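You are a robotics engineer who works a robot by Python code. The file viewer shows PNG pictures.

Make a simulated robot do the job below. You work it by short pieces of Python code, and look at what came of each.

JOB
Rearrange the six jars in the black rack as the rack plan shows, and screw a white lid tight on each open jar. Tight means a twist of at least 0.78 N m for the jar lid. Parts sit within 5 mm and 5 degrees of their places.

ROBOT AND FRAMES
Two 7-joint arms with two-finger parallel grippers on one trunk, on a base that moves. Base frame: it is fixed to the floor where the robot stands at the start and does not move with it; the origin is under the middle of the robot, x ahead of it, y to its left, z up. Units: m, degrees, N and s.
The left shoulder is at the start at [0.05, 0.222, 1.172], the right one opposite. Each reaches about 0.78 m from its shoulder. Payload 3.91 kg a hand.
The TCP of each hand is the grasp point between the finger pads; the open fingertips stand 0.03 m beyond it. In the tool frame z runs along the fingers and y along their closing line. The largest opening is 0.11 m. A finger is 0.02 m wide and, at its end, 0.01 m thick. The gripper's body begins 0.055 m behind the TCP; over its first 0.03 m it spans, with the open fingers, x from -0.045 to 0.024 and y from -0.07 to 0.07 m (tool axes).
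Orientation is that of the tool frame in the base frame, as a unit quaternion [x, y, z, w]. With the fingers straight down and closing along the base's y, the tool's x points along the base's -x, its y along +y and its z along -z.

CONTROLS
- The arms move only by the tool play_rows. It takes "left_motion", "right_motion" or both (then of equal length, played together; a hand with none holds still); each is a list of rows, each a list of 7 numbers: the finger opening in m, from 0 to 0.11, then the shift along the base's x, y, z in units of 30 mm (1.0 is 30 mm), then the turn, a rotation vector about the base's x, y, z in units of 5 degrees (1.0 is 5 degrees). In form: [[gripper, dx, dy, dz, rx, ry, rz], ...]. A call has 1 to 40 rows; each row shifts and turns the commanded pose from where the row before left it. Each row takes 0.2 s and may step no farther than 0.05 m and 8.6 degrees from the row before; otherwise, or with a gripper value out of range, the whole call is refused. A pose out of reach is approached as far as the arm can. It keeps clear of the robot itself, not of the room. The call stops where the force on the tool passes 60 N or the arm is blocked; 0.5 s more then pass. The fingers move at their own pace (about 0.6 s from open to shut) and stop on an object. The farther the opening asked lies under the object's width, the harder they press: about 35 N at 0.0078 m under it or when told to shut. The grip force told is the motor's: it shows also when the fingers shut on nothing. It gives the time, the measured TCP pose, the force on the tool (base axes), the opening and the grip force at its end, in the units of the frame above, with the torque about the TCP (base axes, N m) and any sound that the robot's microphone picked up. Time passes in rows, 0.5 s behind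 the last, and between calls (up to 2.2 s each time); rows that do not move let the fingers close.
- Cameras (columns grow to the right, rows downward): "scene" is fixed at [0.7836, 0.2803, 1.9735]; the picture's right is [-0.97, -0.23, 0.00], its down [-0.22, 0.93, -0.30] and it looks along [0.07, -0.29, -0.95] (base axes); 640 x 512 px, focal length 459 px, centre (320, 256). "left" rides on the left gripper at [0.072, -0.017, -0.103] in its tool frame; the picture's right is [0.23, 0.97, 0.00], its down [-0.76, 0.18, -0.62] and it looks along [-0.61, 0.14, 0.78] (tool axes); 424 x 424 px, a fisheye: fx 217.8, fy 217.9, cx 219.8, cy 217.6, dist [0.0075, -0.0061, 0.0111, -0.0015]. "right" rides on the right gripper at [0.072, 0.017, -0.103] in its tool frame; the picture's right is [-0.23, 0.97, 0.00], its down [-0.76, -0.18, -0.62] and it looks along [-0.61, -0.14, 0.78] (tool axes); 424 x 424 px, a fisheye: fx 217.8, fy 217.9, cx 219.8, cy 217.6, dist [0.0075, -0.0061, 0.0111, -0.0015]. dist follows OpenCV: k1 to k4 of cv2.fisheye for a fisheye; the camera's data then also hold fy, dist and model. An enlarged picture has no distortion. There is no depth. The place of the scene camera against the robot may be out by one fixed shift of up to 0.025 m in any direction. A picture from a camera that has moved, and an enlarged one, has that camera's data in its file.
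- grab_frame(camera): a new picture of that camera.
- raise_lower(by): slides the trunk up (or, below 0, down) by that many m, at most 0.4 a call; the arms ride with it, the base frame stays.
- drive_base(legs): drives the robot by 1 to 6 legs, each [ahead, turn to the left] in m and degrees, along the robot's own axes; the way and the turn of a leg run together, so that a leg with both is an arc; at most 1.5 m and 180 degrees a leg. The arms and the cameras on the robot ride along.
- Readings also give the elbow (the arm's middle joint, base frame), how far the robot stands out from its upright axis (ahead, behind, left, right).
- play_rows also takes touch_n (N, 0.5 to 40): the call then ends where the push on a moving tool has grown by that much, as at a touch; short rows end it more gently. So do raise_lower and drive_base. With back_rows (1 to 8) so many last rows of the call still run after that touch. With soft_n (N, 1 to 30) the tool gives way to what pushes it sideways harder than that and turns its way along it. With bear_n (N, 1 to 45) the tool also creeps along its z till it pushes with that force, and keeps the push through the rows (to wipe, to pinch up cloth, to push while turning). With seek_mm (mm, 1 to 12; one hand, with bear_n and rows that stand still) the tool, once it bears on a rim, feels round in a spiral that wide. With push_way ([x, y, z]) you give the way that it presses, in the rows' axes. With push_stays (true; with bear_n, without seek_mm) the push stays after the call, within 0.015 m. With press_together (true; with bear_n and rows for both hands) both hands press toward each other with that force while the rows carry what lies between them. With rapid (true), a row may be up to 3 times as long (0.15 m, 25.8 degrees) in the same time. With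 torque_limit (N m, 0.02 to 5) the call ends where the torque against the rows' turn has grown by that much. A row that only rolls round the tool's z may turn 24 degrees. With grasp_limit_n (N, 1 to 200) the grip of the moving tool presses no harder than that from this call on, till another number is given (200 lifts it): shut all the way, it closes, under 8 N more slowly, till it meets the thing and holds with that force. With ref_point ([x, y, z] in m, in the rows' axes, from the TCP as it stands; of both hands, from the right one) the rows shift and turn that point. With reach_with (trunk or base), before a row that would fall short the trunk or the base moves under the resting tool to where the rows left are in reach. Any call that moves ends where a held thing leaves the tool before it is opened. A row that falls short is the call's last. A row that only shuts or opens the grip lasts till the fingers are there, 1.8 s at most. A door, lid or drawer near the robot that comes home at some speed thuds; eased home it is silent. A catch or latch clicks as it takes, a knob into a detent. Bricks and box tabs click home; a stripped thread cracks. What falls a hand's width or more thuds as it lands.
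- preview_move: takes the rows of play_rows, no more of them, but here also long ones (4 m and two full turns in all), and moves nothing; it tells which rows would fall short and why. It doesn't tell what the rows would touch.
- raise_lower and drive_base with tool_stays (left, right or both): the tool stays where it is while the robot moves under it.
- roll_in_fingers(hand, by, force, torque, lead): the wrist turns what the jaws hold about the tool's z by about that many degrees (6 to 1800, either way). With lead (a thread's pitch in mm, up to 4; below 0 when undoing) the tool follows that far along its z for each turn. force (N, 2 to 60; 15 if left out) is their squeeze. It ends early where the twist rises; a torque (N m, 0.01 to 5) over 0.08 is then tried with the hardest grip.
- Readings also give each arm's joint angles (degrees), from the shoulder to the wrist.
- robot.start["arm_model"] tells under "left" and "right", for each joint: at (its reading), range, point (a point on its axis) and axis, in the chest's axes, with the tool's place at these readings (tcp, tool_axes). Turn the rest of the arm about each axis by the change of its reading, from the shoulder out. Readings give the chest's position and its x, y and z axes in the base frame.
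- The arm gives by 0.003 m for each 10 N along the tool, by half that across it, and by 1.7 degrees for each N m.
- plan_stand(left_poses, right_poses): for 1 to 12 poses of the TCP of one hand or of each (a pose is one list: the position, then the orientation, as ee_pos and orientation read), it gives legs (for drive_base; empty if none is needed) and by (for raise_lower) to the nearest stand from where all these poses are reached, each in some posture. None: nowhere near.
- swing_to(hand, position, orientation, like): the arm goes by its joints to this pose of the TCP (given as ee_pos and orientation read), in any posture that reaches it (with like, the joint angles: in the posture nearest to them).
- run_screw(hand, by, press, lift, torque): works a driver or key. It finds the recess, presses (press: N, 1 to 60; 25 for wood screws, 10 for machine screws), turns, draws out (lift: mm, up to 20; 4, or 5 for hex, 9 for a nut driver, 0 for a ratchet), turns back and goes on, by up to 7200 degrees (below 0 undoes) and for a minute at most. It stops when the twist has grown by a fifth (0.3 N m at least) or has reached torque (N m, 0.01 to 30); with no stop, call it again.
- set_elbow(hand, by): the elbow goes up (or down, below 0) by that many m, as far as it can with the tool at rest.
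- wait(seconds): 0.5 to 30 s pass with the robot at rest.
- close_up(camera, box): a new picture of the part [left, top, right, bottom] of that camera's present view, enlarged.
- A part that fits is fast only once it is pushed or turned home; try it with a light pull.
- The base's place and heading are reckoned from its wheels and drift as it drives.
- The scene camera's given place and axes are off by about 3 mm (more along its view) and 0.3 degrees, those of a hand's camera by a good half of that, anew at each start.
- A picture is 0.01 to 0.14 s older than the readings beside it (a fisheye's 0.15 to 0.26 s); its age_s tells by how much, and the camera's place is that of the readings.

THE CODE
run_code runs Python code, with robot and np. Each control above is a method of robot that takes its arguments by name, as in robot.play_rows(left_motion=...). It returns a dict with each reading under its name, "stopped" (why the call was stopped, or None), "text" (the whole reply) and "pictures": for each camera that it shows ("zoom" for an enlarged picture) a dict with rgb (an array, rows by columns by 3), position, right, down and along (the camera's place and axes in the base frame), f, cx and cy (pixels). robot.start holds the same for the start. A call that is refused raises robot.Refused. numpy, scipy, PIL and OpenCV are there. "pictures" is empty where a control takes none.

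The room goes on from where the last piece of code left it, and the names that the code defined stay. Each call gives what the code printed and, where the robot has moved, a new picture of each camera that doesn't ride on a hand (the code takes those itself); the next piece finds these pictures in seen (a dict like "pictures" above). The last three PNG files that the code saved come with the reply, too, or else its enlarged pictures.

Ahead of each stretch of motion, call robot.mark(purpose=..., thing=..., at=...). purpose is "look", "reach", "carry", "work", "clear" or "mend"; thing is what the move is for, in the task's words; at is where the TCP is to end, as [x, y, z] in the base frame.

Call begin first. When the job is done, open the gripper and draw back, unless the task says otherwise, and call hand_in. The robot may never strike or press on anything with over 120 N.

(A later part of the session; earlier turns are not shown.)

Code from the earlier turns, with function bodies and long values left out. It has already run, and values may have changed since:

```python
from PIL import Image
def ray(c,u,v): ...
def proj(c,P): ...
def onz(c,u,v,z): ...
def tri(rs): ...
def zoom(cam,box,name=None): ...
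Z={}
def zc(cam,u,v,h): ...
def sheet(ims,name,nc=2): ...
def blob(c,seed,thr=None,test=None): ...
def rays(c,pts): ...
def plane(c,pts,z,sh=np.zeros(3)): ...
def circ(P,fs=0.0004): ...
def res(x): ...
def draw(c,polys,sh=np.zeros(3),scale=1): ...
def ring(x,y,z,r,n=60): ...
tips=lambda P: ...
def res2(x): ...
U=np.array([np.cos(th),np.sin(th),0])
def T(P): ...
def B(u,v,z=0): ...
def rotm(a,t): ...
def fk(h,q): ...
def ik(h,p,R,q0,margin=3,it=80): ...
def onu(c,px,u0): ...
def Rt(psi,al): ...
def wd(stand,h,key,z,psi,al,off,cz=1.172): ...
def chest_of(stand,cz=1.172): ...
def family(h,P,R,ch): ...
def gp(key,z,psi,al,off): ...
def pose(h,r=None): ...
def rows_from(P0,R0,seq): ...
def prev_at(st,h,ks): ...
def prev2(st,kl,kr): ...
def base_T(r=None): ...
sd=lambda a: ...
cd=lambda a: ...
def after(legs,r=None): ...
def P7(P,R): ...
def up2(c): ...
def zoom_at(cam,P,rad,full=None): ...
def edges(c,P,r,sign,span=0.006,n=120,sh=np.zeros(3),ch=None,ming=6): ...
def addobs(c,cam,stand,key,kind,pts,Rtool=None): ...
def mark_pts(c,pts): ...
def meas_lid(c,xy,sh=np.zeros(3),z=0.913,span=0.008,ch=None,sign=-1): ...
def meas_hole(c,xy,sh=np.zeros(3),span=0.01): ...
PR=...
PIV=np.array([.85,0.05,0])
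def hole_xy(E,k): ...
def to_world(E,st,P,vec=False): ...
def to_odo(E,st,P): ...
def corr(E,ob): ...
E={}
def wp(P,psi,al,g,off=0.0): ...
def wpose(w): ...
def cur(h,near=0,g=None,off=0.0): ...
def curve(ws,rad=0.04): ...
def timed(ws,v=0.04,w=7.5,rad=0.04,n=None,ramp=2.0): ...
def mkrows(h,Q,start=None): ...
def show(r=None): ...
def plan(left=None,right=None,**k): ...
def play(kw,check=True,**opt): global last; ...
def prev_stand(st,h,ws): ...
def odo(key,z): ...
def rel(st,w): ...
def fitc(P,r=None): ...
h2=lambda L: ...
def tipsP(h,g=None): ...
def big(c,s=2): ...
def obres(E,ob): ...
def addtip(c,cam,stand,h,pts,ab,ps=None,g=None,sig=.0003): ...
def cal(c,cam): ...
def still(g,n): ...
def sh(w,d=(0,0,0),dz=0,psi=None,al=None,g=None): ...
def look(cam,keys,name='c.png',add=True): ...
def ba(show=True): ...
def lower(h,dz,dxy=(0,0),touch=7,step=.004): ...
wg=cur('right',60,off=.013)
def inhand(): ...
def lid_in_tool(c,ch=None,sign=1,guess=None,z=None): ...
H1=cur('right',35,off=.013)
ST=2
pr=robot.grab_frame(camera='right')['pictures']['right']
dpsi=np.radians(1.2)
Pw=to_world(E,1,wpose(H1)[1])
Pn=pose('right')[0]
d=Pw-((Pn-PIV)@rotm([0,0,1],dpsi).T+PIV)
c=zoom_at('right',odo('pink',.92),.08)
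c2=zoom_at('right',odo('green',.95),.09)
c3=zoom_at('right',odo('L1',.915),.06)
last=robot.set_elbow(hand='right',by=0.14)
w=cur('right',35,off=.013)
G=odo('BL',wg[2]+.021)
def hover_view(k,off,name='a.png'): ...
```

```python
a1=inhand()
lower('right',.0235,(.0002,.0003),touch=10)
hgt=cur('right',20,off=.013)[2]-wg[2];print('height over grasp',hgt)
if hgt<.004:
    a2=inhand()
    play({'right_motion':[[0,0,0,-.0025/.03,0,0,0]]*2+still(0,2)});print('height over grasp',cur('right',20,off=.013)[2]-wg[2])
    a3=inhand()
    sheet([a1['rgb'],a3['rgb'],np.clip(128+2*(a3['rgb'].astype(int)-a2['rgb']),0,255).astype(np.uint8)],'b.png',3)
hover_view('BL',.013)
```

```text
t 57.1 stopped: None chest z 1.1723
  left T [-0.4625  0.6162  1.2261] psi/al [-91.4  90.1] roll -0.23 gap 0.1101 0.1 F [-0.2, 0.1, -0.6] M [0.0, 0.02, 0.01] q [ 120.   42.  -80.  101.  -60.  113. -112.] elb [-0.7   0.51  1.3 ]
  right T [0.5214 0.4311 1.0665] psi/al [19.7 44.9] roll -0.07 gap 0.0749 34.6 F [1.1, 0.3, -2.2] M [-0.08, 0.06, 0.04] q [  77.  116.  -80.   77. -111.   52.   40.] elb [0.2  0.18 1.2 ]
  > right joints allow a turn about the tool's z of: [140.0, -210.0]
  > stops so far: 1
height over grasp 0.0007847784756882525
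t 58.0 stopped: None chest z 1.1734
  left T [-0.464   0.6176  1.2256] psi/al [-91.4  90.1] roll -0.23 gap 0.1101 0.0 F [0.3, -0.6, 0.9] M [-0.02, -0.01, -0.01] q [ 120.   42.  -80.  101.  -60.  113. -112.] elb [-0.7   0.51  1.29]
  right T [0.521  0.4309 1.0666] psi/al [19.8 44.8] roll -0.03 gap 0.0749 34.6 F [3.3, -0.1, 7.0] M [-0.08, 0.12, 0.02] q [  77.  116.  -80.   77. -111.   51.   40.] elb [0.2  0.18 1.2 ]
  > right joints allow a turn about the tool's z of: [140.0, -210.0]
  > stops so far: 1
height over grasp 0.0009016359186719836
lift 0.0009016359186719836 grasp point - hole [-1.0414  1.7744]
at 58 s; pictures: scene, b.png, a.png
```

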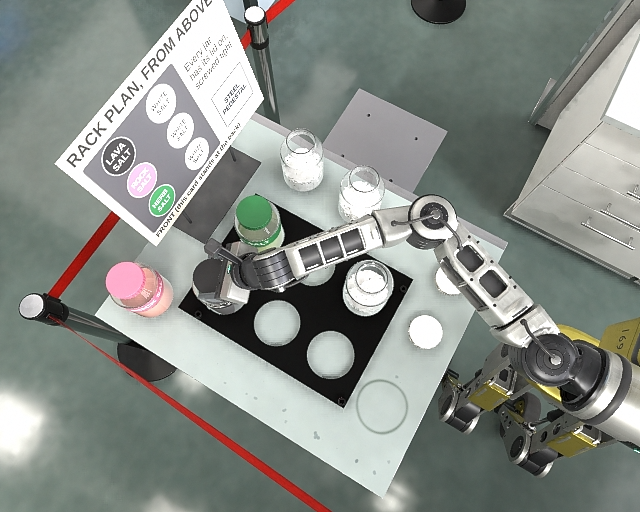

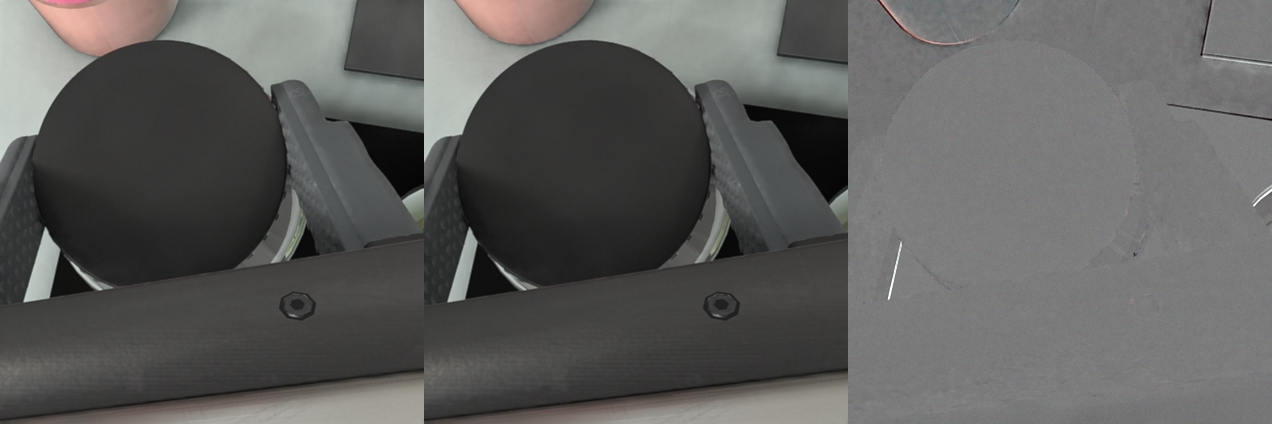

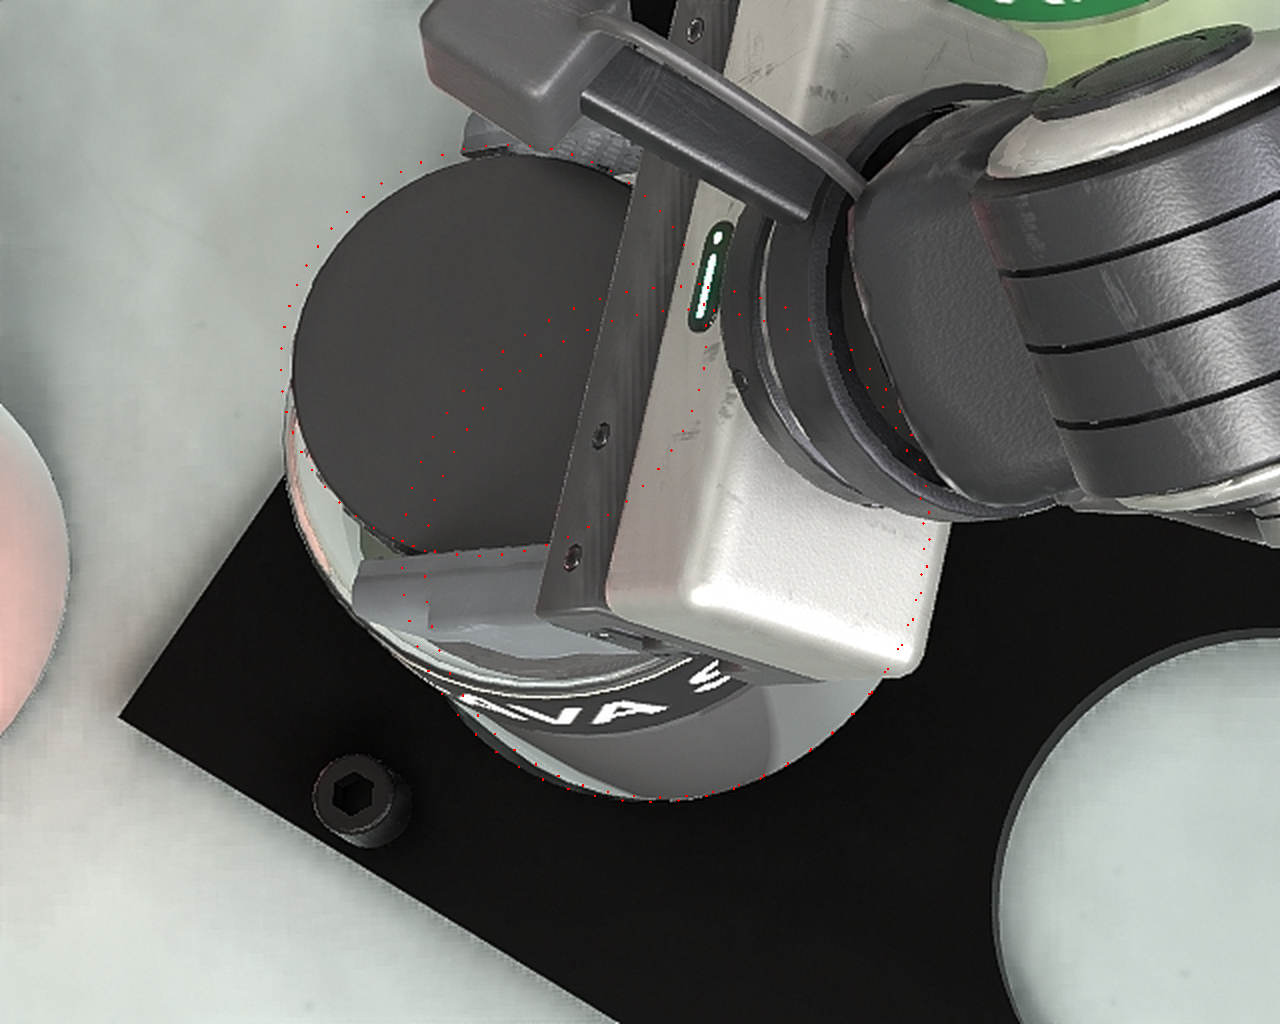

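```python
play({'right_motion':[[0,0,0,-.003/.03,0,0,0]]*2+still(0,2)});print('height over grasp',cur('right',20,off=.013)[2]-wg[2])
a4=inhand()
sheet([a3['rgb'],a4['rgb'],np.clip(128+2*(a4['rgb'].astype(int)-a3['rgb']),0,255).astype(np.uint8)],'b.png',3)
print(base_T(),T(to_world(E,2,np.array(last['chest position']))),T(E['pink']),T(hole_xy(E,'BL')))
```

```text
t 59.0 stopped: None chest z 1.1738
  left T [-0.4641  0.616   1.2253] psi/al [-91.4  90.1] roll -0.32 gap 0.1101 0.1 F [0.9, -0.7, -0.1] M [0.0, -0.02, 0.0] q [ 120.   42.  -80.  101.  -60.  113. -112.] elb [-0.7   0.51  1.29]
  right T [0.5211 0.431  1.0663] psi/al [19.9 44.2] roll 0.03 gap 0.0749 34.9 F [6.1, -0.4, 19.1] M [-0.11, -0.09, -0.05] q [  77.  116.  -81.   77. -112.   50.   41.] elb [0.2  0.18 1.2 ]
  > right joints allow a turn about the tool's z of: [140.0, -220.0]
  > stops so far: 1
height over grasp 0.0007012692751047211
[-0.3048  0.2443 88.7   ] [-0.3063  0.2514  1.1738] [0.6701 0.5559 0.    ] [0.524  0.4596 0.    ]
at 59 s; pictures: scene, b.png
```

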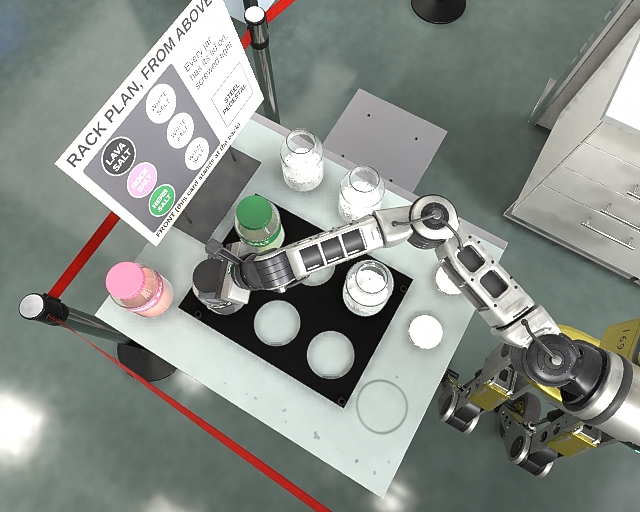

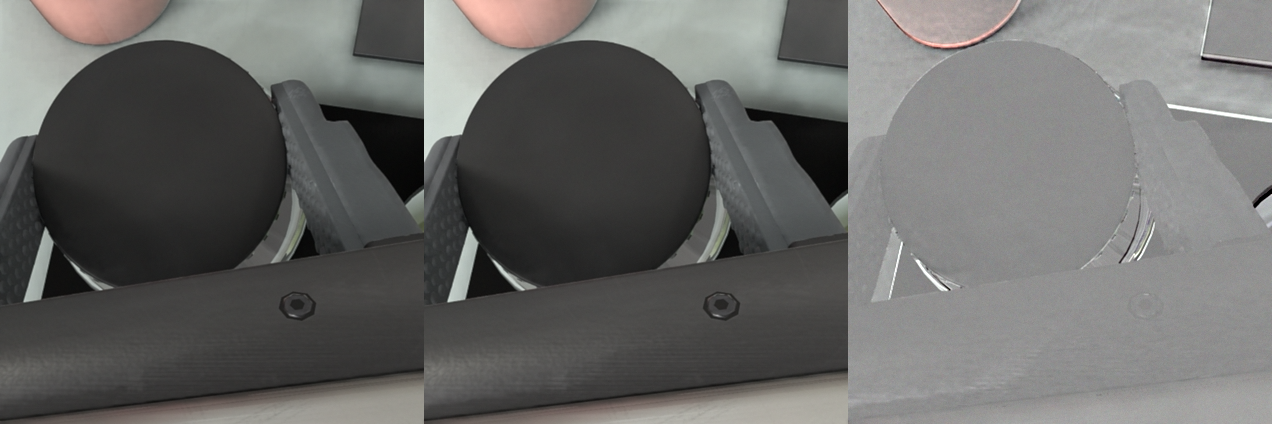

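```python
def Bo(u,v,z): return to_odo(E,ST,B(u,v,z))
H2=wp(Bo(.49,.43,1.125),3,30,.1,.013)
robot.mark(purpose='clear',thing='lava salt jar',at=wpose(H2)[1].round(3).tolist())
w=cur('right',20,g=.095,off=.013);w[4]=45
Q=timed([w,sh(w,-.012*Rt(20,45)[:,2],dz=.035,g=.1),H2],v=.03,rad=.02)
rows=[[0,0,0,.008/.03,0,0,0]]+still(.095,1)+mkrows('right',Q,wpose(w)[1:])
play({'right_motion':rows})
pl=robot.grab_frame(camera='left')['pictures']['left'];pr=robot.grab_frame(camera='right')['pictures']['right']
Image.fromarray(np.hstack([draw(cal(pl,'left'),[[Bo(-.61,.77,z) for z in np.arange(0,1.21,.1)]],scale=2),up2(pr)])).save('a.png')
s_now=base_T();sb=(s_now[0]+.18*cd(s_now[2]),s_now[1]+.18*sd(s_now[2]),s_now[2])
chain=[(sb,wp(odo('pink',1.06),-2,20,.1,.06)),(sb,wp(odo('pink',1.0535),-2,20,.1,.008)),(sb,wp(odo('pink',1.085),-2,20,.1,.008)),(sb,wp(Bo(.55,.60,1.085),0,20,.1,.008)),(sb,wp(Bo(.38,.61,1.085),10,20,.1,.008))]
print(robot.preview_move(right_motion=rows_from(*pose('right'),[rel(*c) for c in chain]))['text'])
```

```text
t 62.0 stopped: None chest z 1.1725
  left T [-0.4634  0.616   1.2259] psi/al [-91.4  90.1] roll -0.23 gap 0.1101 0.1 F [-0.2, -0.2, -1.0] M [0.01, -0.02, 0.01] q [ 120.   42.  -80.  101.  -60.  113. -112.] elb [-0.7   0.51  1.29]
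  right T [0.4858 0.4035 1.125 ] psi/al [ 3. 30.] roll 0.18 gap 0.098 0.1 F [-0.4, -0.3, 0.6] M [0.0, -0.02, 0.0] q [  75.  123.  -76.   97. -138.   65.   74.] elb [0.18 0.15 1.22]
  > right joints allow a turn about the tool's z of: [130.0, -330.0]
  > stops so far: 1
every row is in reach
at 62 s; pictures: scene, a.png
```

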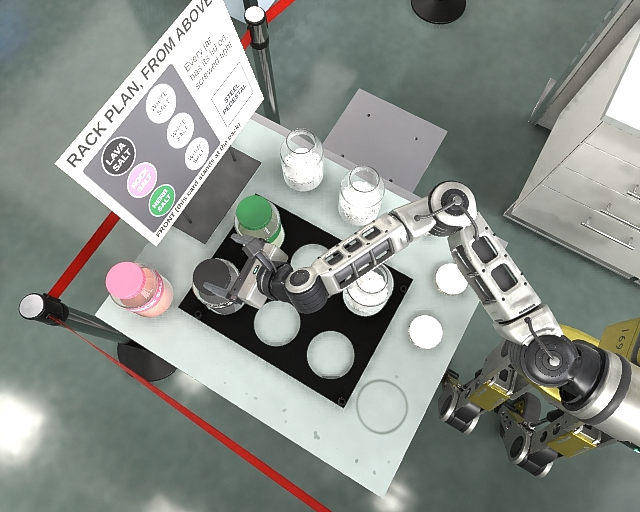

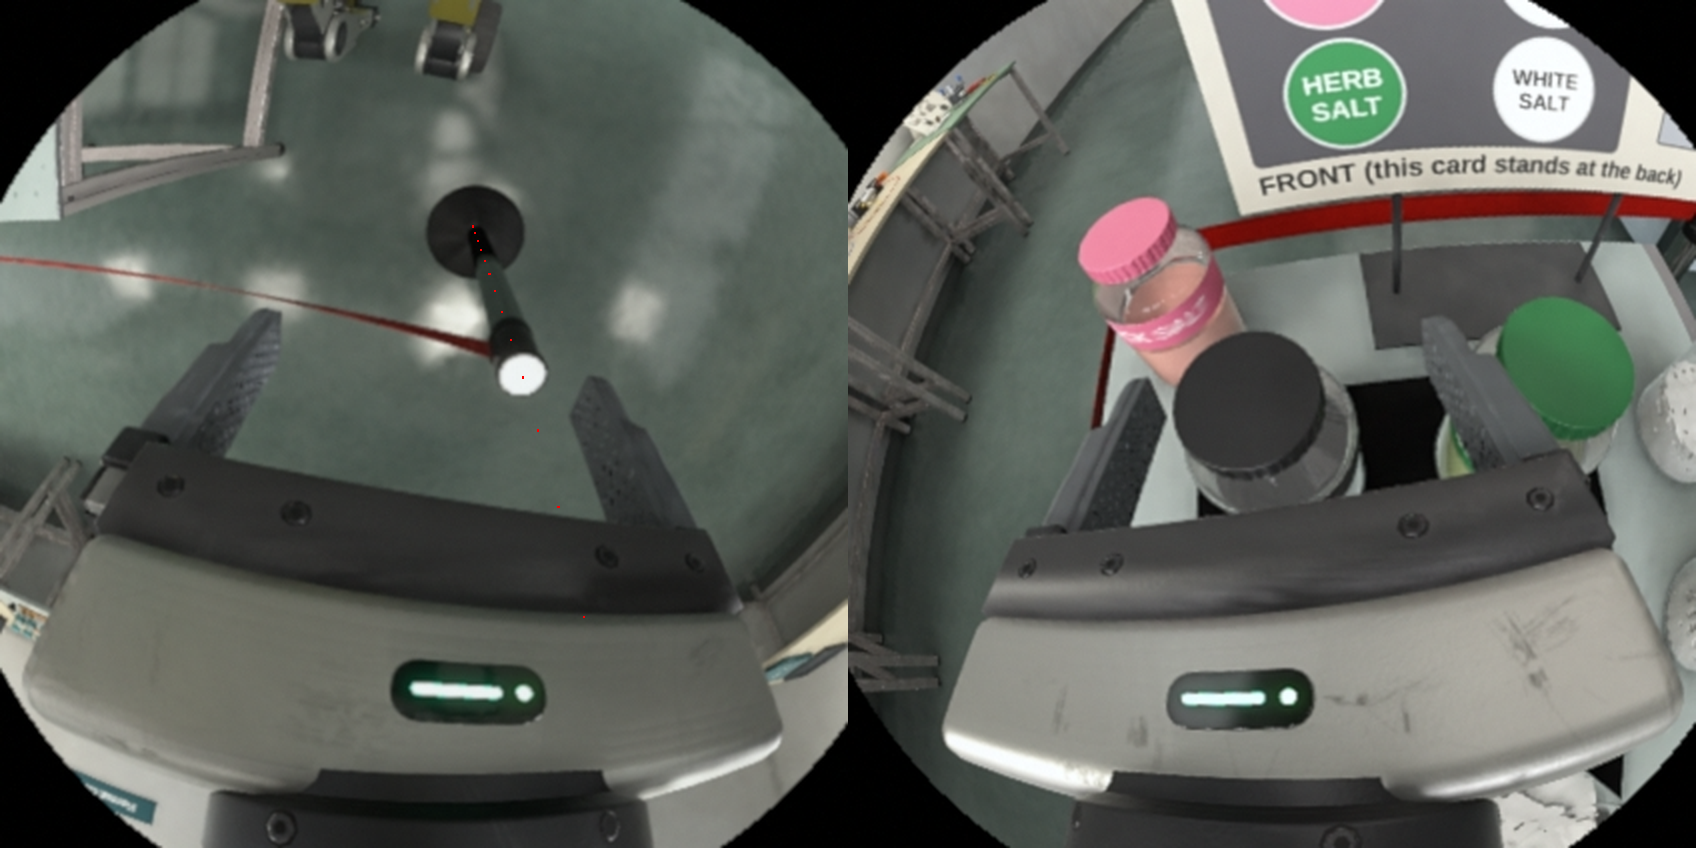

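```python
CH={'pink':[1,-1,.3],'green':[-1,1,0]}
def look_top(k,cam='right',add=True,span=.008):
    P=odo(k,E['ztop'][0]);c=zoom_at(cam,P,.055);cc_=cal(c,cam)
    pts=edges(cc_,P,.0377,-1,span,ch=CH[k],n=200)
    # keep the far half, where the top's edge is the outline
    Q=plane(cc_,pts,P[2]);dv=(P-cc_['position'])[:2];dv/=np.linalg.norm(dv);keep=(Q[:,:2]-P[:2])@dv>-.006
    x,inl=circ(Q[keep],.0004);pts=pts[keep][inl];print(k,'offset mm',((x[:2]-P[:2])*1000).round(1),'r',x[2].round(4),len(pts))
    if add: addobs(c,cam,ST,k,'top',pts)
    return mark_pts(c,pts)
ims=[look_top('pink'),look_top('green')]
robot.mark(purpose='reach',thing='rock salt jar',at=wpose(wp(odo('pink',1.0535),-2,20,.1,.008))[1].round(3).tolist())
last=robot.drive_base(legs=[[0.18,0]]);show();print(base_T())
ST=3;PR['st3']=(E['st2'].copy(),.01);E['st3']=E['st2'].copy()
pr=robot.grab_frame(camera='right')['pictures']['right'];Image.fromarray(up2(pr)).save('a.png')
ims+=[look_top('pink',span=.012)]
sheet(ims,'b.png',3)
```

```text
pink offset mm [-0.3 -0.4] r 0.0372 107
green offset mm [1.6 0.6] r 0.0372 110
t 63.8 stopped: None chest z 1.1731
  left T [-0.458   0.7915  1.2253] psi/al [-91.4  90.1] roll -0.23 gap 0.1101 0.0 F [0.0, 0.6, 0.7] M [0.0, 0.0, -0.02] q [ 120.   42.  -80.  101.  -60.  113. -112.] elb [-0.7   0.69  1.29]
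  right T [0.4905 0.5791 1.1245] psi/al [ 2.9 30. ] roll 0.22 gap 0.098 0.0 F [-0.3, 0.3, -0.2] M [0.04, 0.01, 0.0] q [  75.  123.  -76.   97. -138.   65.   74.] elb [0.18 0.32 1.22]
  > stops so far: 1
[-0.2977  0.4254 88.4   ]
pink offset mm [-2.3 -0.3] r 0.037 110
at 64 s; pictures: scene, a.png, b.png
```

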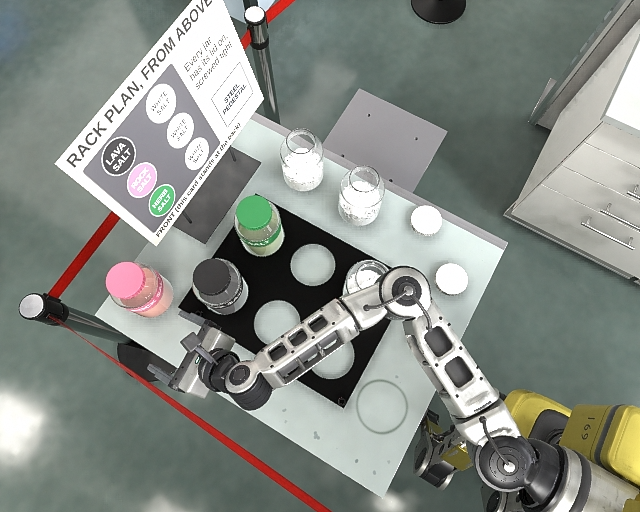

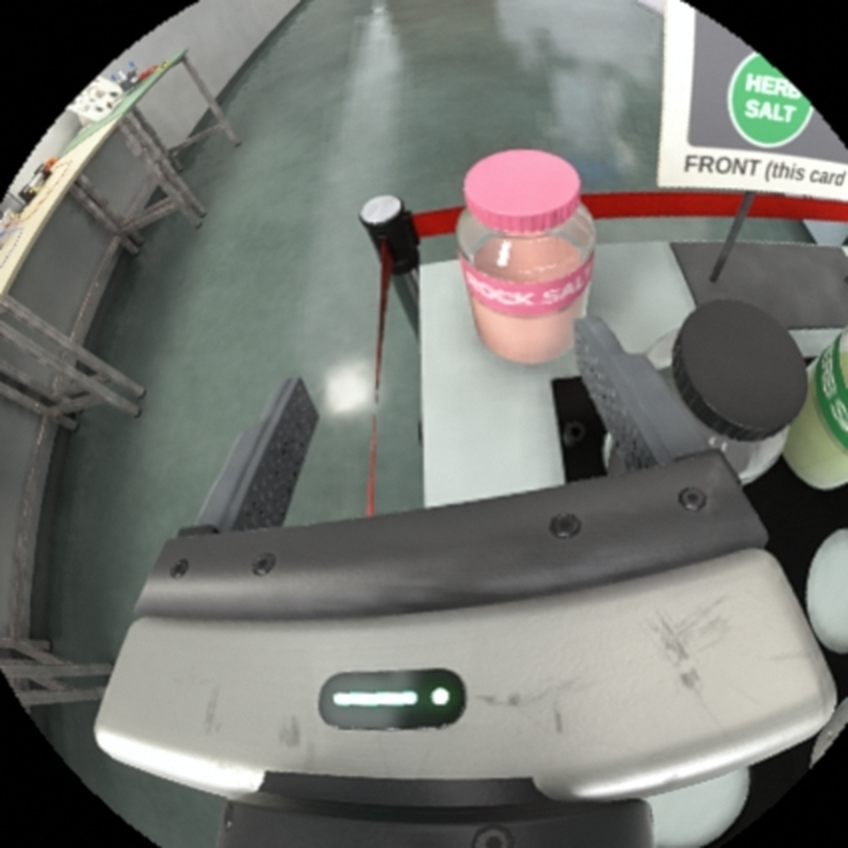

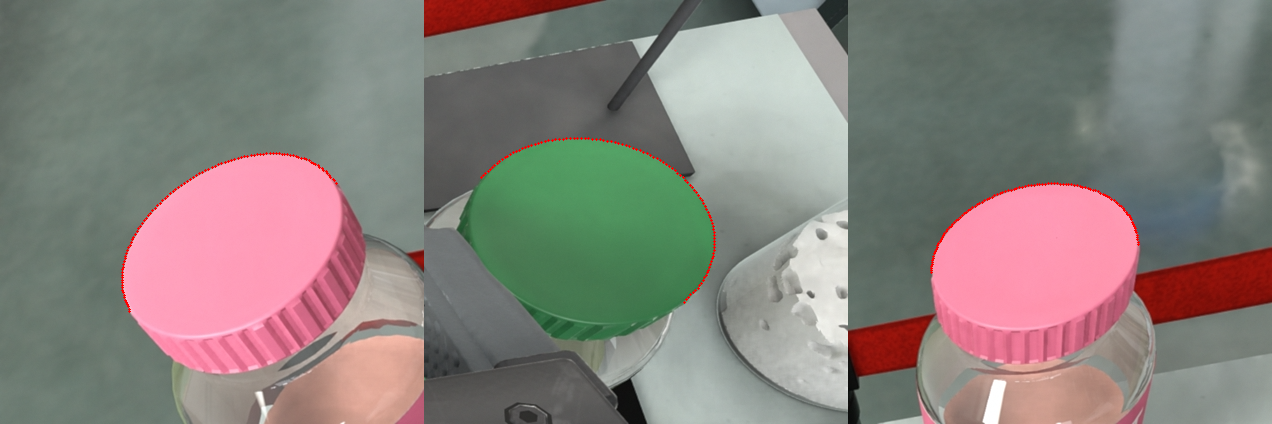

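```python
look('right',['ML','MR'],None);ba(False);print(E['st3'],E['ztop'],E['zrim'],E['zp'],E['rl'],odo('pink',0))
G=odo('pink',1.0525);zt=Rt(-3,20)[:,2]
kw=plan(right=[cur('right',0,off=.008),wp(G-.065*zt,-3,20,.1,.008),wp(G,-3,20,.095,.008)],v=.03,rad=.03,ramp=2.5)
kw['right_motion']+=still(.095,1)+still(0.0,2)
play(kw)
wg=cur('right',0,off=.008);print((wg[:3]-G)*1000)
a0=inhand();Image.fromarray(draw(cal(a0,'right'),[ring(*wg[:2],E['ztop'][0],.0377)],scale=2)).save('a.png')
c=zoom('scene',[90,245,230,355]);Image.fromarray(big(c)).save('b.png')
```

```text
right ML offset mm [1584.8 -424.8] r 1.5889 18 False
right MR offset mm [ 0.3 -1.1] r 0.054 74 True
cost 72.88321082715244 [('l', 'lava', 0.49), ('r', 'wA', 0.46), ('s', 'tip', 0.53), ('s', 'tip', 0.64)]
[0.0015 0.0241 0.0259] [1.0623] [1.0594] [0.8999 0.9098] [0.0377] [1.2314 0.1024 0.    ]
t 66.9 stopped: None chest z 1.1731
  left T [-0.4583  0.7918  1.2253] psi/al [-91.4  90.1] roll -0.23 gap 0.1101 0.1 F [-0.6, -0.2, 0.3] M [-0.01, -0.02, 0.0] q [ 120.   42.  -80.  101.  -60.  113. -112.] elb [-0.7   0.69  1.29]
  right T [0.6727 0.5243 1.0557] psi/al [-2.7 20. ] roll -0.13 gap 0.0753 35.5 F [0.7, 0.8, 4.3] M [0.04, 0.24, 0.07] q [  74.   95. -101.   30. -132.   24.   73.] elb [0.23 0.45 1.17]
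  > right joints allow a turn about the tool's z of: [100.0, -250.0]
  > stops so far: 1
[-0.1857  0.498   0.46  ]
at 67 s; pictures: scene, a.png, b.png
```

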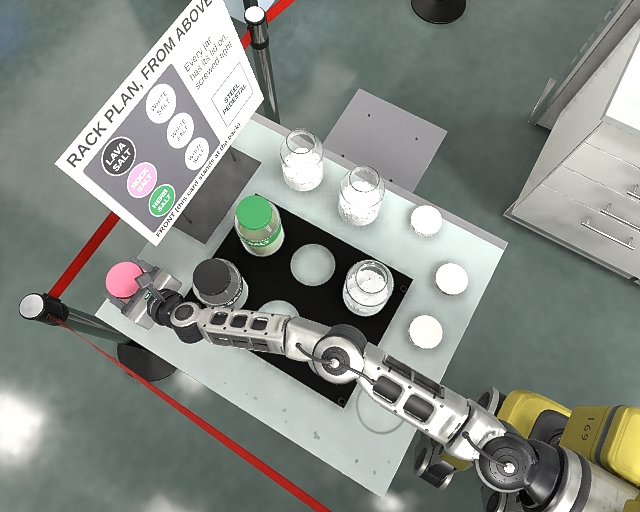

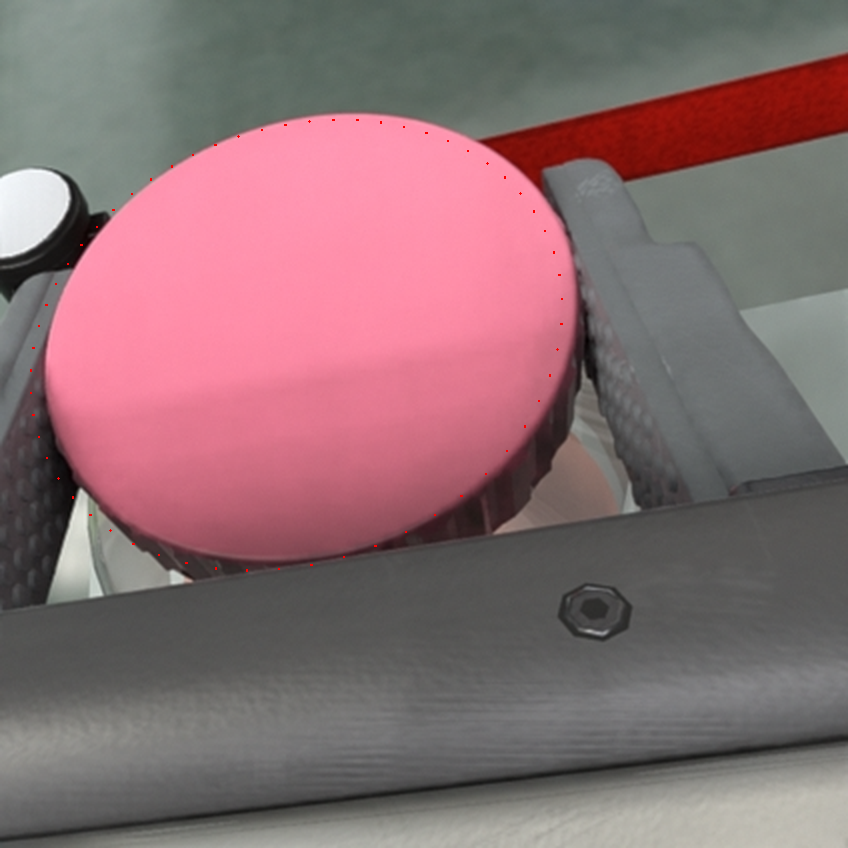

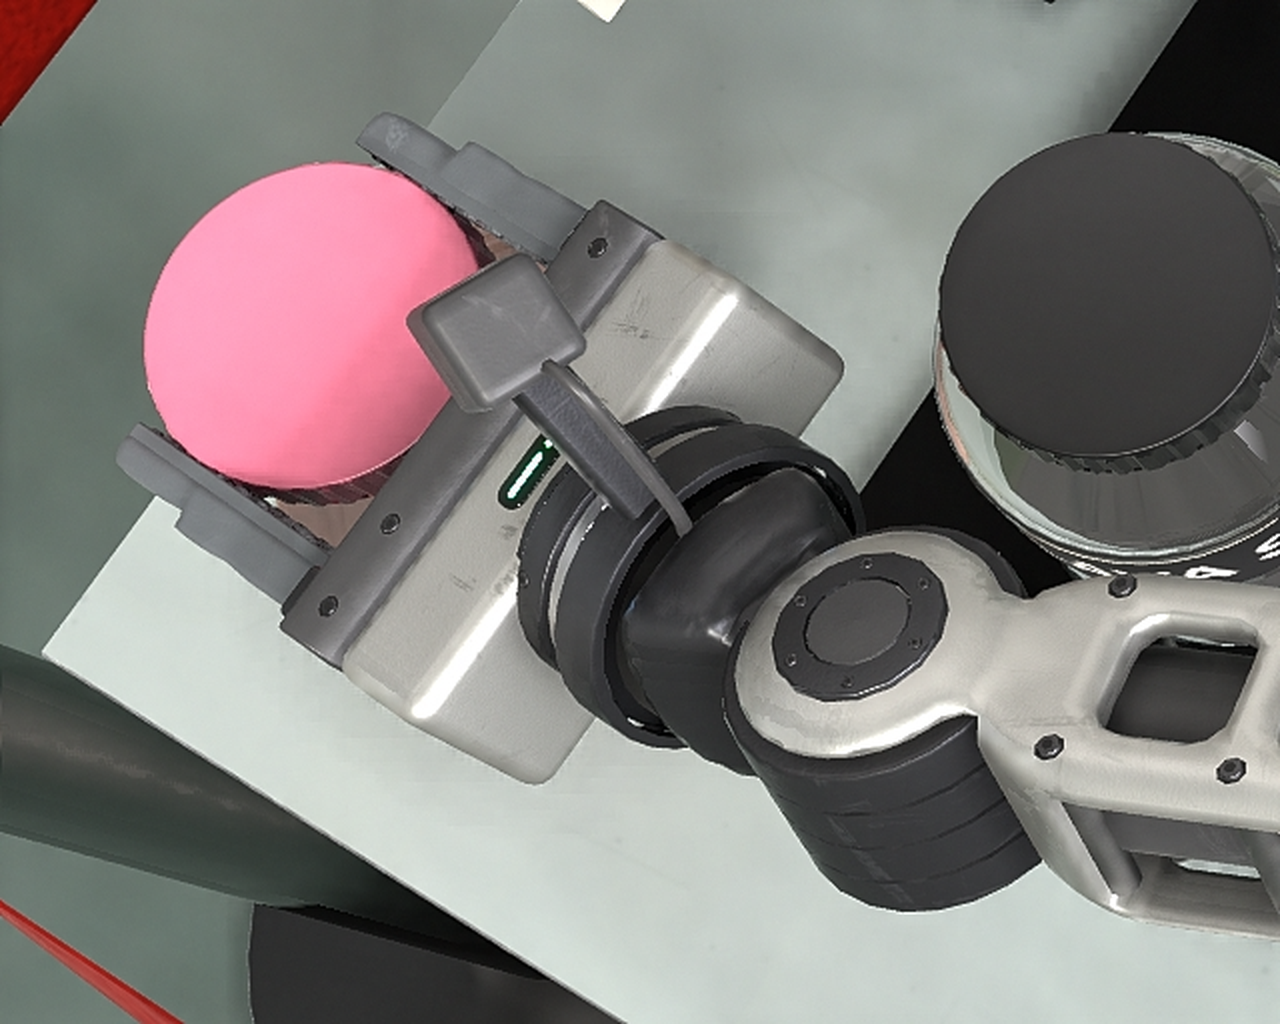

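```python
robot.mark(purpose='carry',thing='rock salt jar to the middle left hole',at=wpose(wp(odo('ML',1.0525),10,20,0,.008))[1].round(3).tolist())
play(plan(right=[wg,sh(wg,-.004*U,dz=.042)],v=.009,ramp=2))
a1=inhand()
print('lift',cur('right',0,off=.008)[2]-wg[2])
sheet([draw(cal(a1,'right'),[tipsP('right')]),np.clip(128+2*(a1['rgb'].astype(int)-a0['rgb']),0,255).astype(np.uint8)],'a.png',2)
def pinkarea(c): g=c['rgb'].astype(float);return int(((g[...,0]-g[...,1])>60).sum())
print(pinkarea(a0),pinkarea(a1))
if not last['stopped'] and last['right_wrist_force'][2]<-6 and abs(pinkarea(a1)/pinkarea(a0)-1)<.06:
    w=cur('right',0,off=.008);z=w[2]
    play(plan(right=[w,wp(Bo(.58,.60,z),0,w[4],0,.008),wp(Bo(.385,.61,z),10,w[4],0,.008)],v=.022,ramp=4,rad=.04))
    a2=inhand();print(pinkarea(a2))
```

```text
t 69.3 stopped: None chest z 1.1733
  left T [-0.4571  0.7932  1.2258] psi/al [-91.4  90. ] roll -0.16 gap 0.1101 0.0 F [-0.4, 0.2, -0.9] M [-0.03, -0.01, 0.01] q [ 120.   42.  -80.  101.  -60.  113. -112.] elb [-0.7   0.69  1.29]
  right T [0.6693 0.5227 1.0968] psi/al [-2.7 20. ] roll -0.04 gap 0.0754 34.3 F [0.0, -0.1, -10.0] M [0.03, -0.01, 0.0] q [  76.  100.  -87.   37. -138.   31.   64.] elb [0.22 0.43 1.18]
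  > right joints allow a turn about the tool's z of: [120.0, -250.0]
  > stops so far: 1
lift 0.04110211485333615
51246 49169
t 73.3 stopped: None chest z 1.1733
  left T [-0.4574  0.7934  1.2256] psi/al [-91.4  90. ] roll -0.16 gap 0.1101 0.1 F [-0.3, -0.4, 0.4] M [0.01, 0.01, 0.0] q [ 120.   42.  -80.  101.  -60.  113. -112.] elb [-0.7   0.69  1.29]
  right T [0.3883 0.5845 1.099 ] psi/al [ 9.7 20.2] roll -0.07 gap 0.0754 35.5 F [-0.2, -0.5, -9.1] M [0.05, 0.09, -0.01] q [  80.  133.  -88.  126. -160.   70.   92.] elb [0.15 0.27 1.21]
  > right joints allow a turn about the tool's z of: [100.0, -320.0]
  > stops so far: 1
46022
at 73 s; pictures: scene, a.png
```

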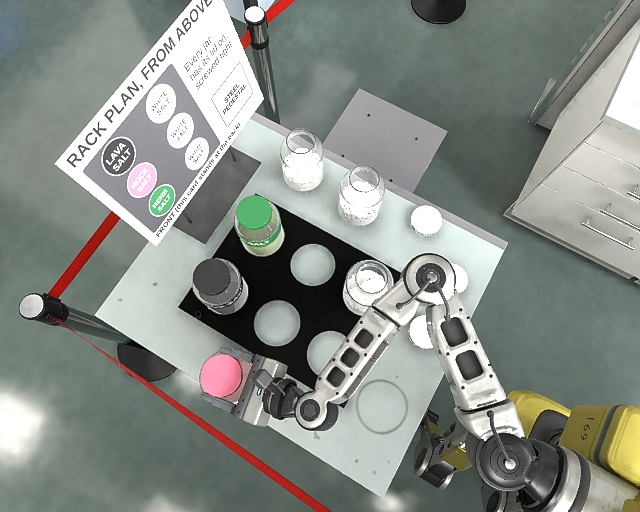

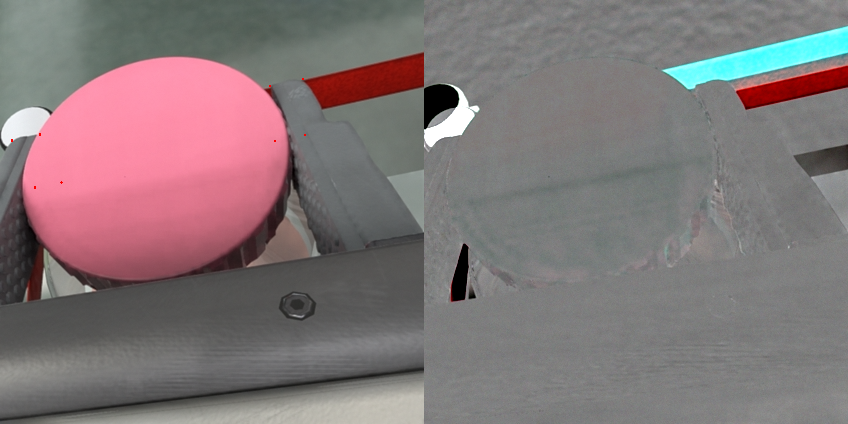

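```python
def pinkarea(c): g=c['rgb'].astype(float);return int((((g[...,0]-g[...,1])>60)&(g[...,2]>90)).sum())
print([pinkarea(a) for a in(a0,a1,a2)])
assert abs(pinkarea(a2)/pinkarea(a0)-1)<.04
last=robot.drive_base(legs=[[-0.15,0]]);show();print(base_T())
ST=4;PR['st4']=(E['st3'].copy(),.01);E['st4']=E['st3'].copy()
a3=inhand();print(pinkarea(a3))
pr=robot.grab_frame(camera='right')['pictures']['right'];Image.fromarray(up2(pr)).save('b.png')
hover_view('ML',.008)
```

```text
[44825, 44693, 45767]
t 74.9 stopped: None chest z 1.1734
  left T [-0.4613  0.6468  1.2269] psi/al [-91.4  90. ] roll -0.16 gap 0.1101 0.0 F [0.3, -0.8, 0.0] M [0.0, 0.01, -0.01] q [ 120.   42.  -80.  101.  -60.  113. -112.] elb [-0.7   0.54  1.29]
  right T [0.3831 0.4379 1.0975] psi/al [ 9.7 20.2] roll -0.07 gap 0.0754 35.2 F [-0.8, -1.0, -10.1] M [0.0, 0.1, -0.02] q [  80.  133.  -89.  126. -160.   70.   92.] elb [0.14 0.13 1.2 ]
  > stops so far: 1
[-0.2971  0.2754 88.5   ]
45800
lift 0.04178145171137837 grasp point - hole [4.1069 4.0852]
at 75 s; pictures: scene, b.png, a.png
```

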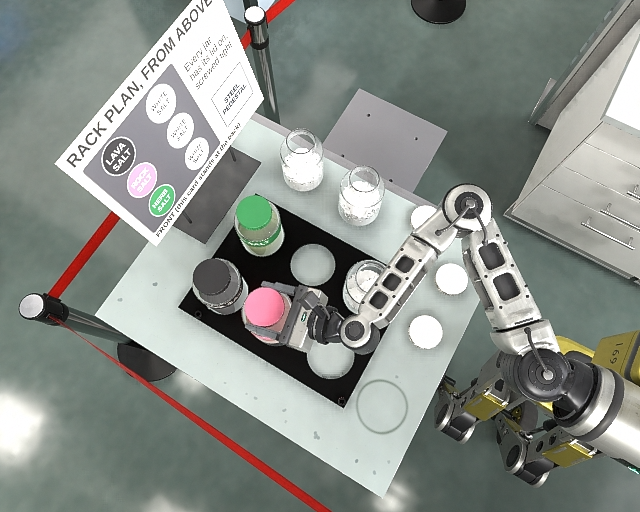

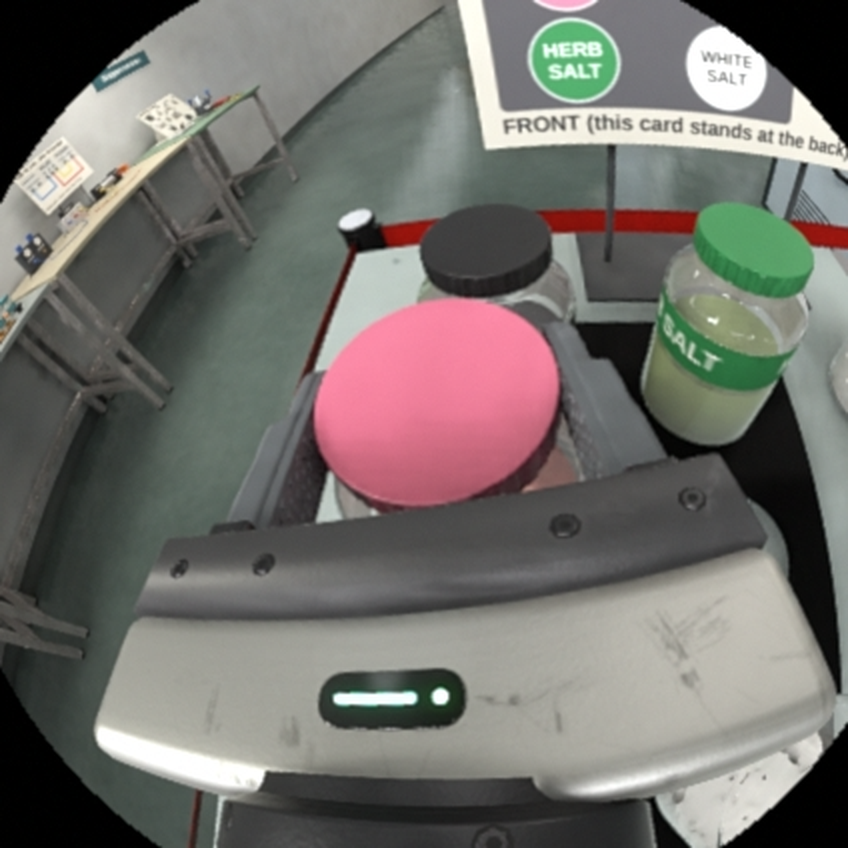

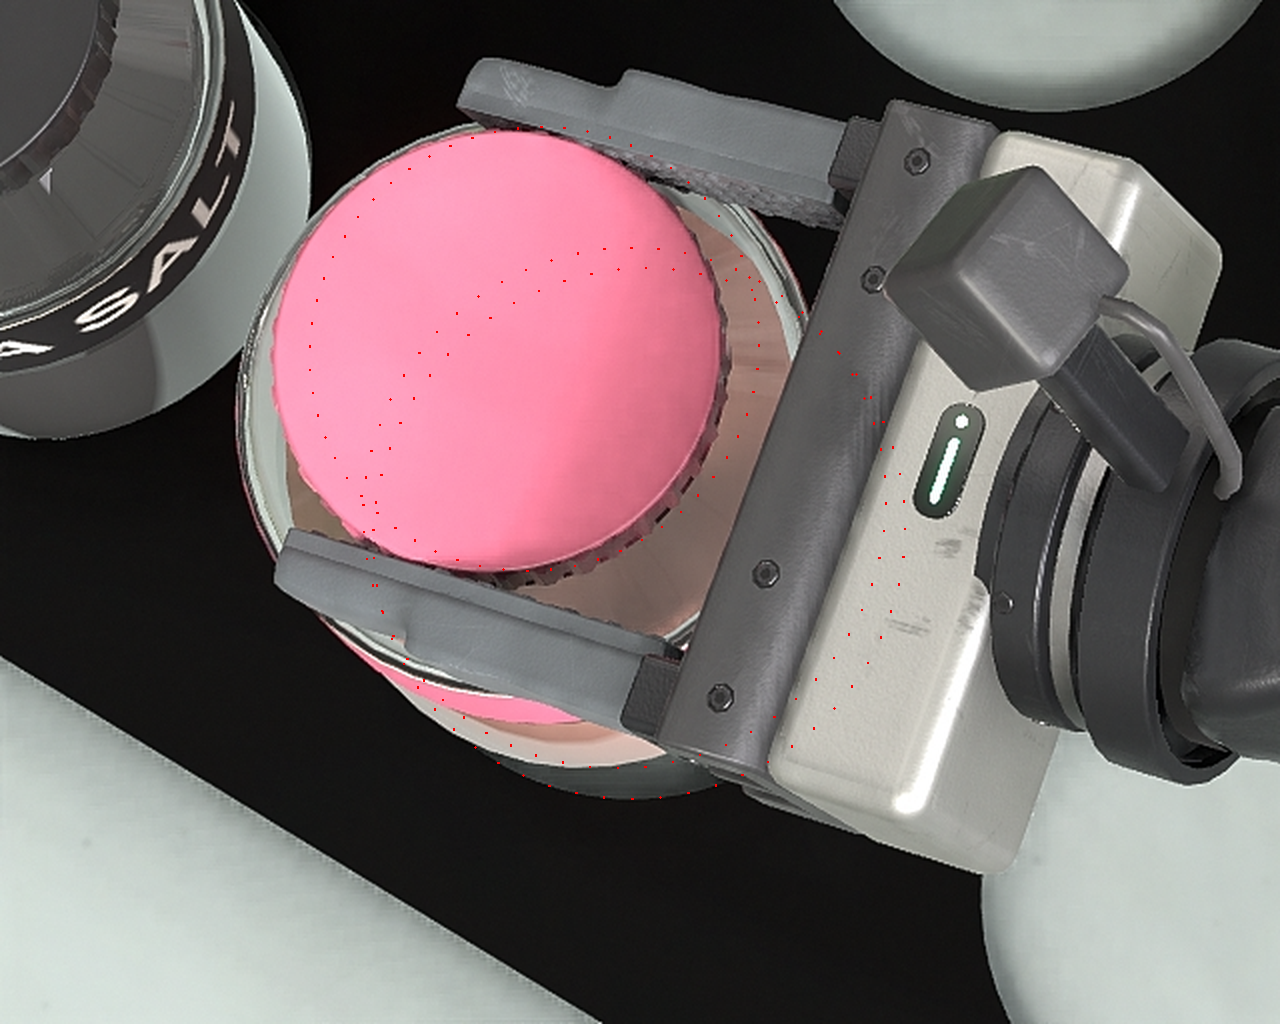

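```python
w=cur('right',10,off=.008);lift=w[2]-wg[2];cs=cal(Z['s'],'scene')
xt,e=fitc(plane(cs,h2([(274,370),(505,130),(720,335),(490,572),(340,198),(655,505),(650,183)]),E['ztop'][0]+lift));print('lid',(xt[:2]-odo('ML',0)[:2])*1000,xt[2],e)
xb,e=fitc(plane(cs,h2([(420,718),(470,748),(520,763),(570,767),(620,763),(660,752)]),.8998+lift),.0511);print('bottom',(xb-odo('ML',0)[:2])*1000,e)
xs,e=fitc(plane(cs,h2([(236,410),(262,300),(330,195),(420,140),(255,520),(790,275),(740,205)]),1.013+lift));print('shoulder',(xs[:2]-odo('ML',0)[:2])*1000,xs[2],e)
d=np.r_[odo('ML',0)[:2]-(xt[:2]+xb)/2,0];print(d)
play(plan(right=[w,sh(w,d,dz=.018-lift)],v=.012))
hover_view('ML',.008)
```

```text
lid [6.1121 1.5203] 0.03763503038952854 0.1547006177650632
bottom [8.865  2.2551] 0.08782287129399563
shoulder [6.91   1.2721] 0.05131963394560675 0.29716135065461724
[-0.0075 -0.0019  0.    ]
t 76.3 stopped: None chest z 1.1733
  left T [-0.4627  0.6449  1.2262] psi/al [-91.4  89.9] roll -0.09 gap 0.1101 0.0 F [0.2, 0.0, 0.1] M [0.0, -0.02, -0.02] q [ 120.   42.  -80.  101.  -60.  113. -112.] elb [-0.7   0.54  1.29]
  right T [0.3764 0.4349 1.0726] psi/al [ 9.7 20.2] roll -0.07 gap 0.0754 35.6 F [0.5, 0.8, -10.7] M [0.03, 0.06, 0.0] q [  68.  133.  -90.  128. -164.   68.  106.] elb [0.15 0.14 1.24]
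  > right joints allow a turn about the tool's z of: [70.0, -300.0]
  > stops so far: 1
lift 0.016881451711378448 grasp point - hole [-3.1931  3.1852]
at 76 s; pictures: scene, a.png
```

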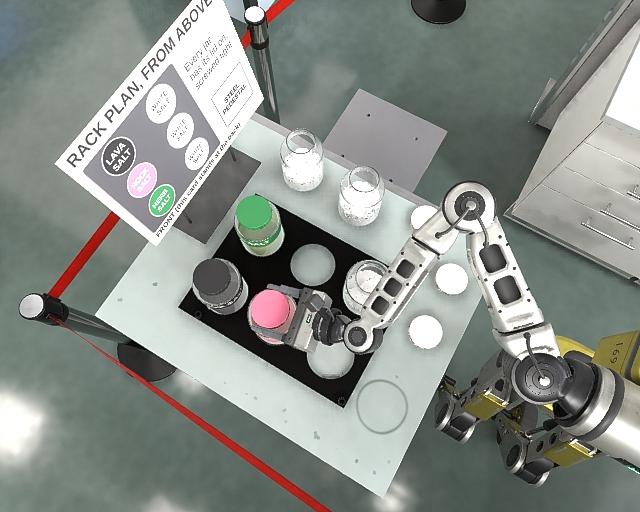

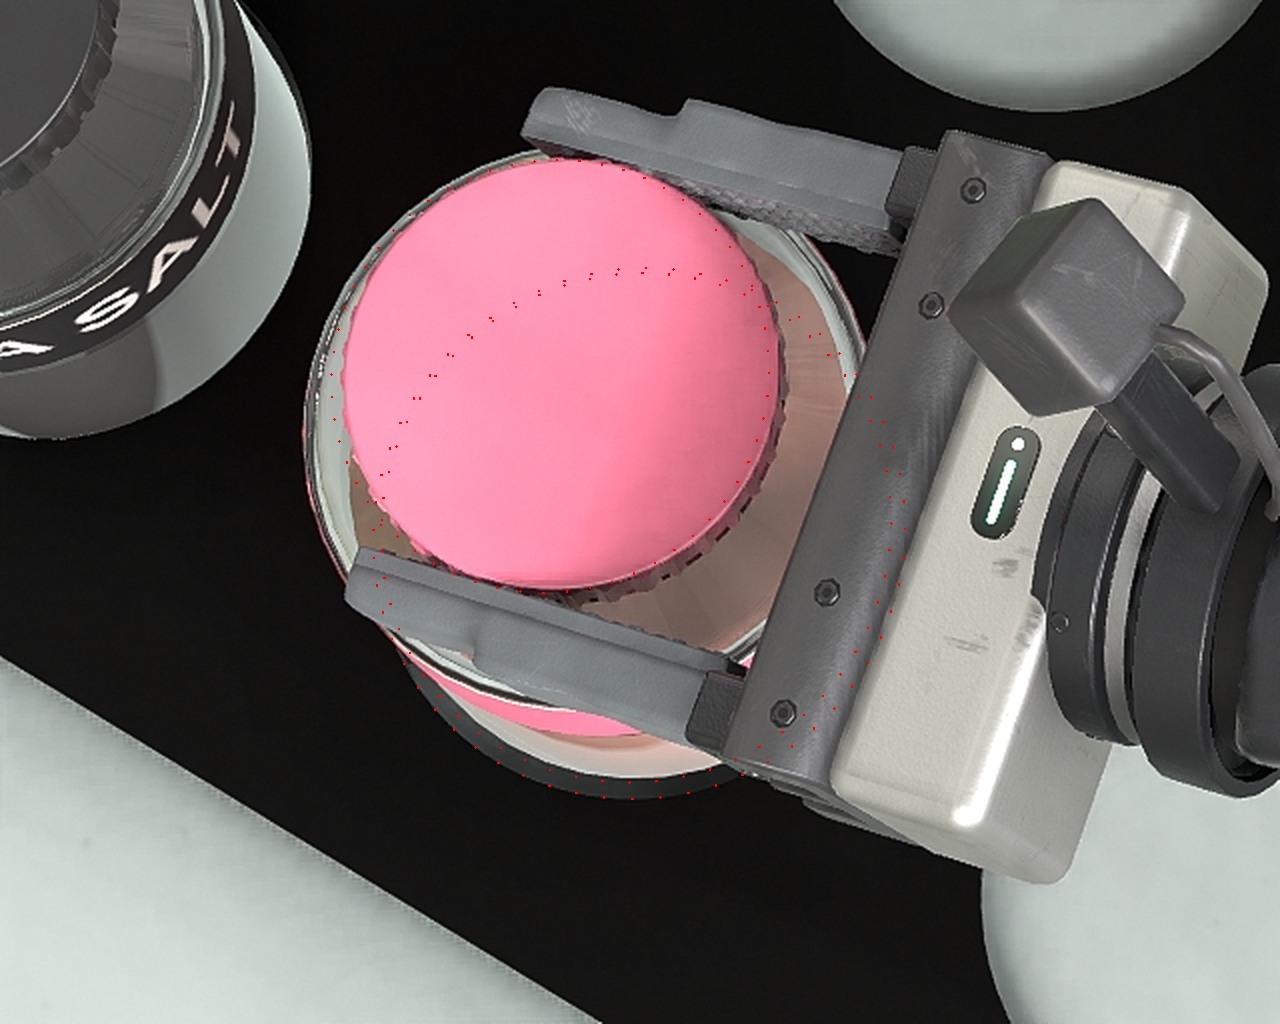

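```python
lower('right',.0225,(.0007,.0003),touch=11)
hover_view('ML',.008)
```

```text
Traceback (most recent call last):
  File "code50", line 2, in <module>
    lower('right',.0225,(.0007,.0003),touch=11)
    ~~~~~^^^^^^^^^^^^^^^^^^^^^^^^^^^^^^^^^^^^^^
  File "code31", line 13, in lower
    return play({h+'_motion':rows},touch_n=touch)
  File "code20", line 49, in play
    if 'every row is in reach' not in t: raise RuntimeError(t)
                                         ^^^^^^^^^^^^^^^^^^^^^
RuntimeError: right hand would fall short: row 2, 5 (row 2: joint 5 at its end (1 is at the shoulder); short by 0.004 m and 0.0 degrees; another posture of the arm reaches the last pose; with reach_with the robot looks for a place from which the rows are in reach)
at 76 s; pictures: scene
```

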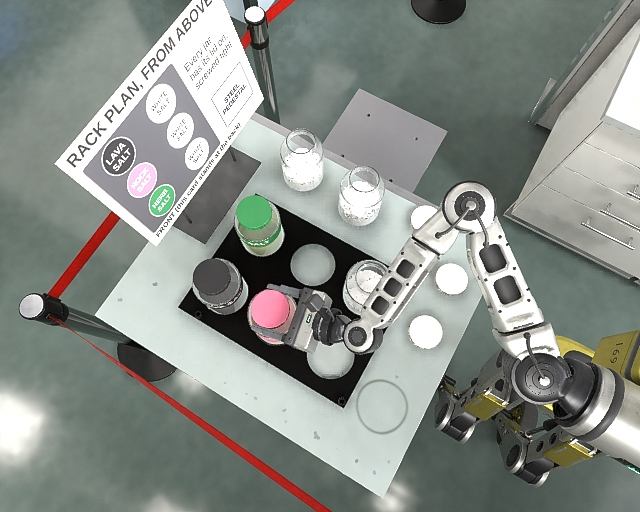

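```python
last=robot.raise_lower(by=-0.022,touch_n=11);show()
hover_view('ML',.008)
```

```text
t 78.6 stopped: the force on the tool changed by as much as was asked; the commanded pose is now the measured one chest z 1.152
  left T [-0.4616  0.6444  1.2045] psi/al [-91.4  90.1] roll -0.23 gap 0.1101 0.0 F [-0.5, 0.0, 0.0] M [0.01, 0.01, 0.0] q [ 120.   42.  -80.  101.  -60.  113. -112.] elb [-0.7   0.54  1.27]
  right T [0.3782 0.433  1.0556] psi/al [ 9.8 20.1] roll -0.01 gap 0.0754 35.2 F [0.6, 0.4, -6.4] M [0.08, 0.08, 0.0] q [  68.  134.  -89.  128. -163.   67.  105.] elb [0.15 0.14 1.22]
  > stops so far: 1
  > stopped: the force on the tool changed by as much as was asked; the commanded pose is now the measured one
lift -0.00010569666924276078 grasp point - hole [-2.0871  0.8945]
at 79 s; pictures: scene, a.png
```

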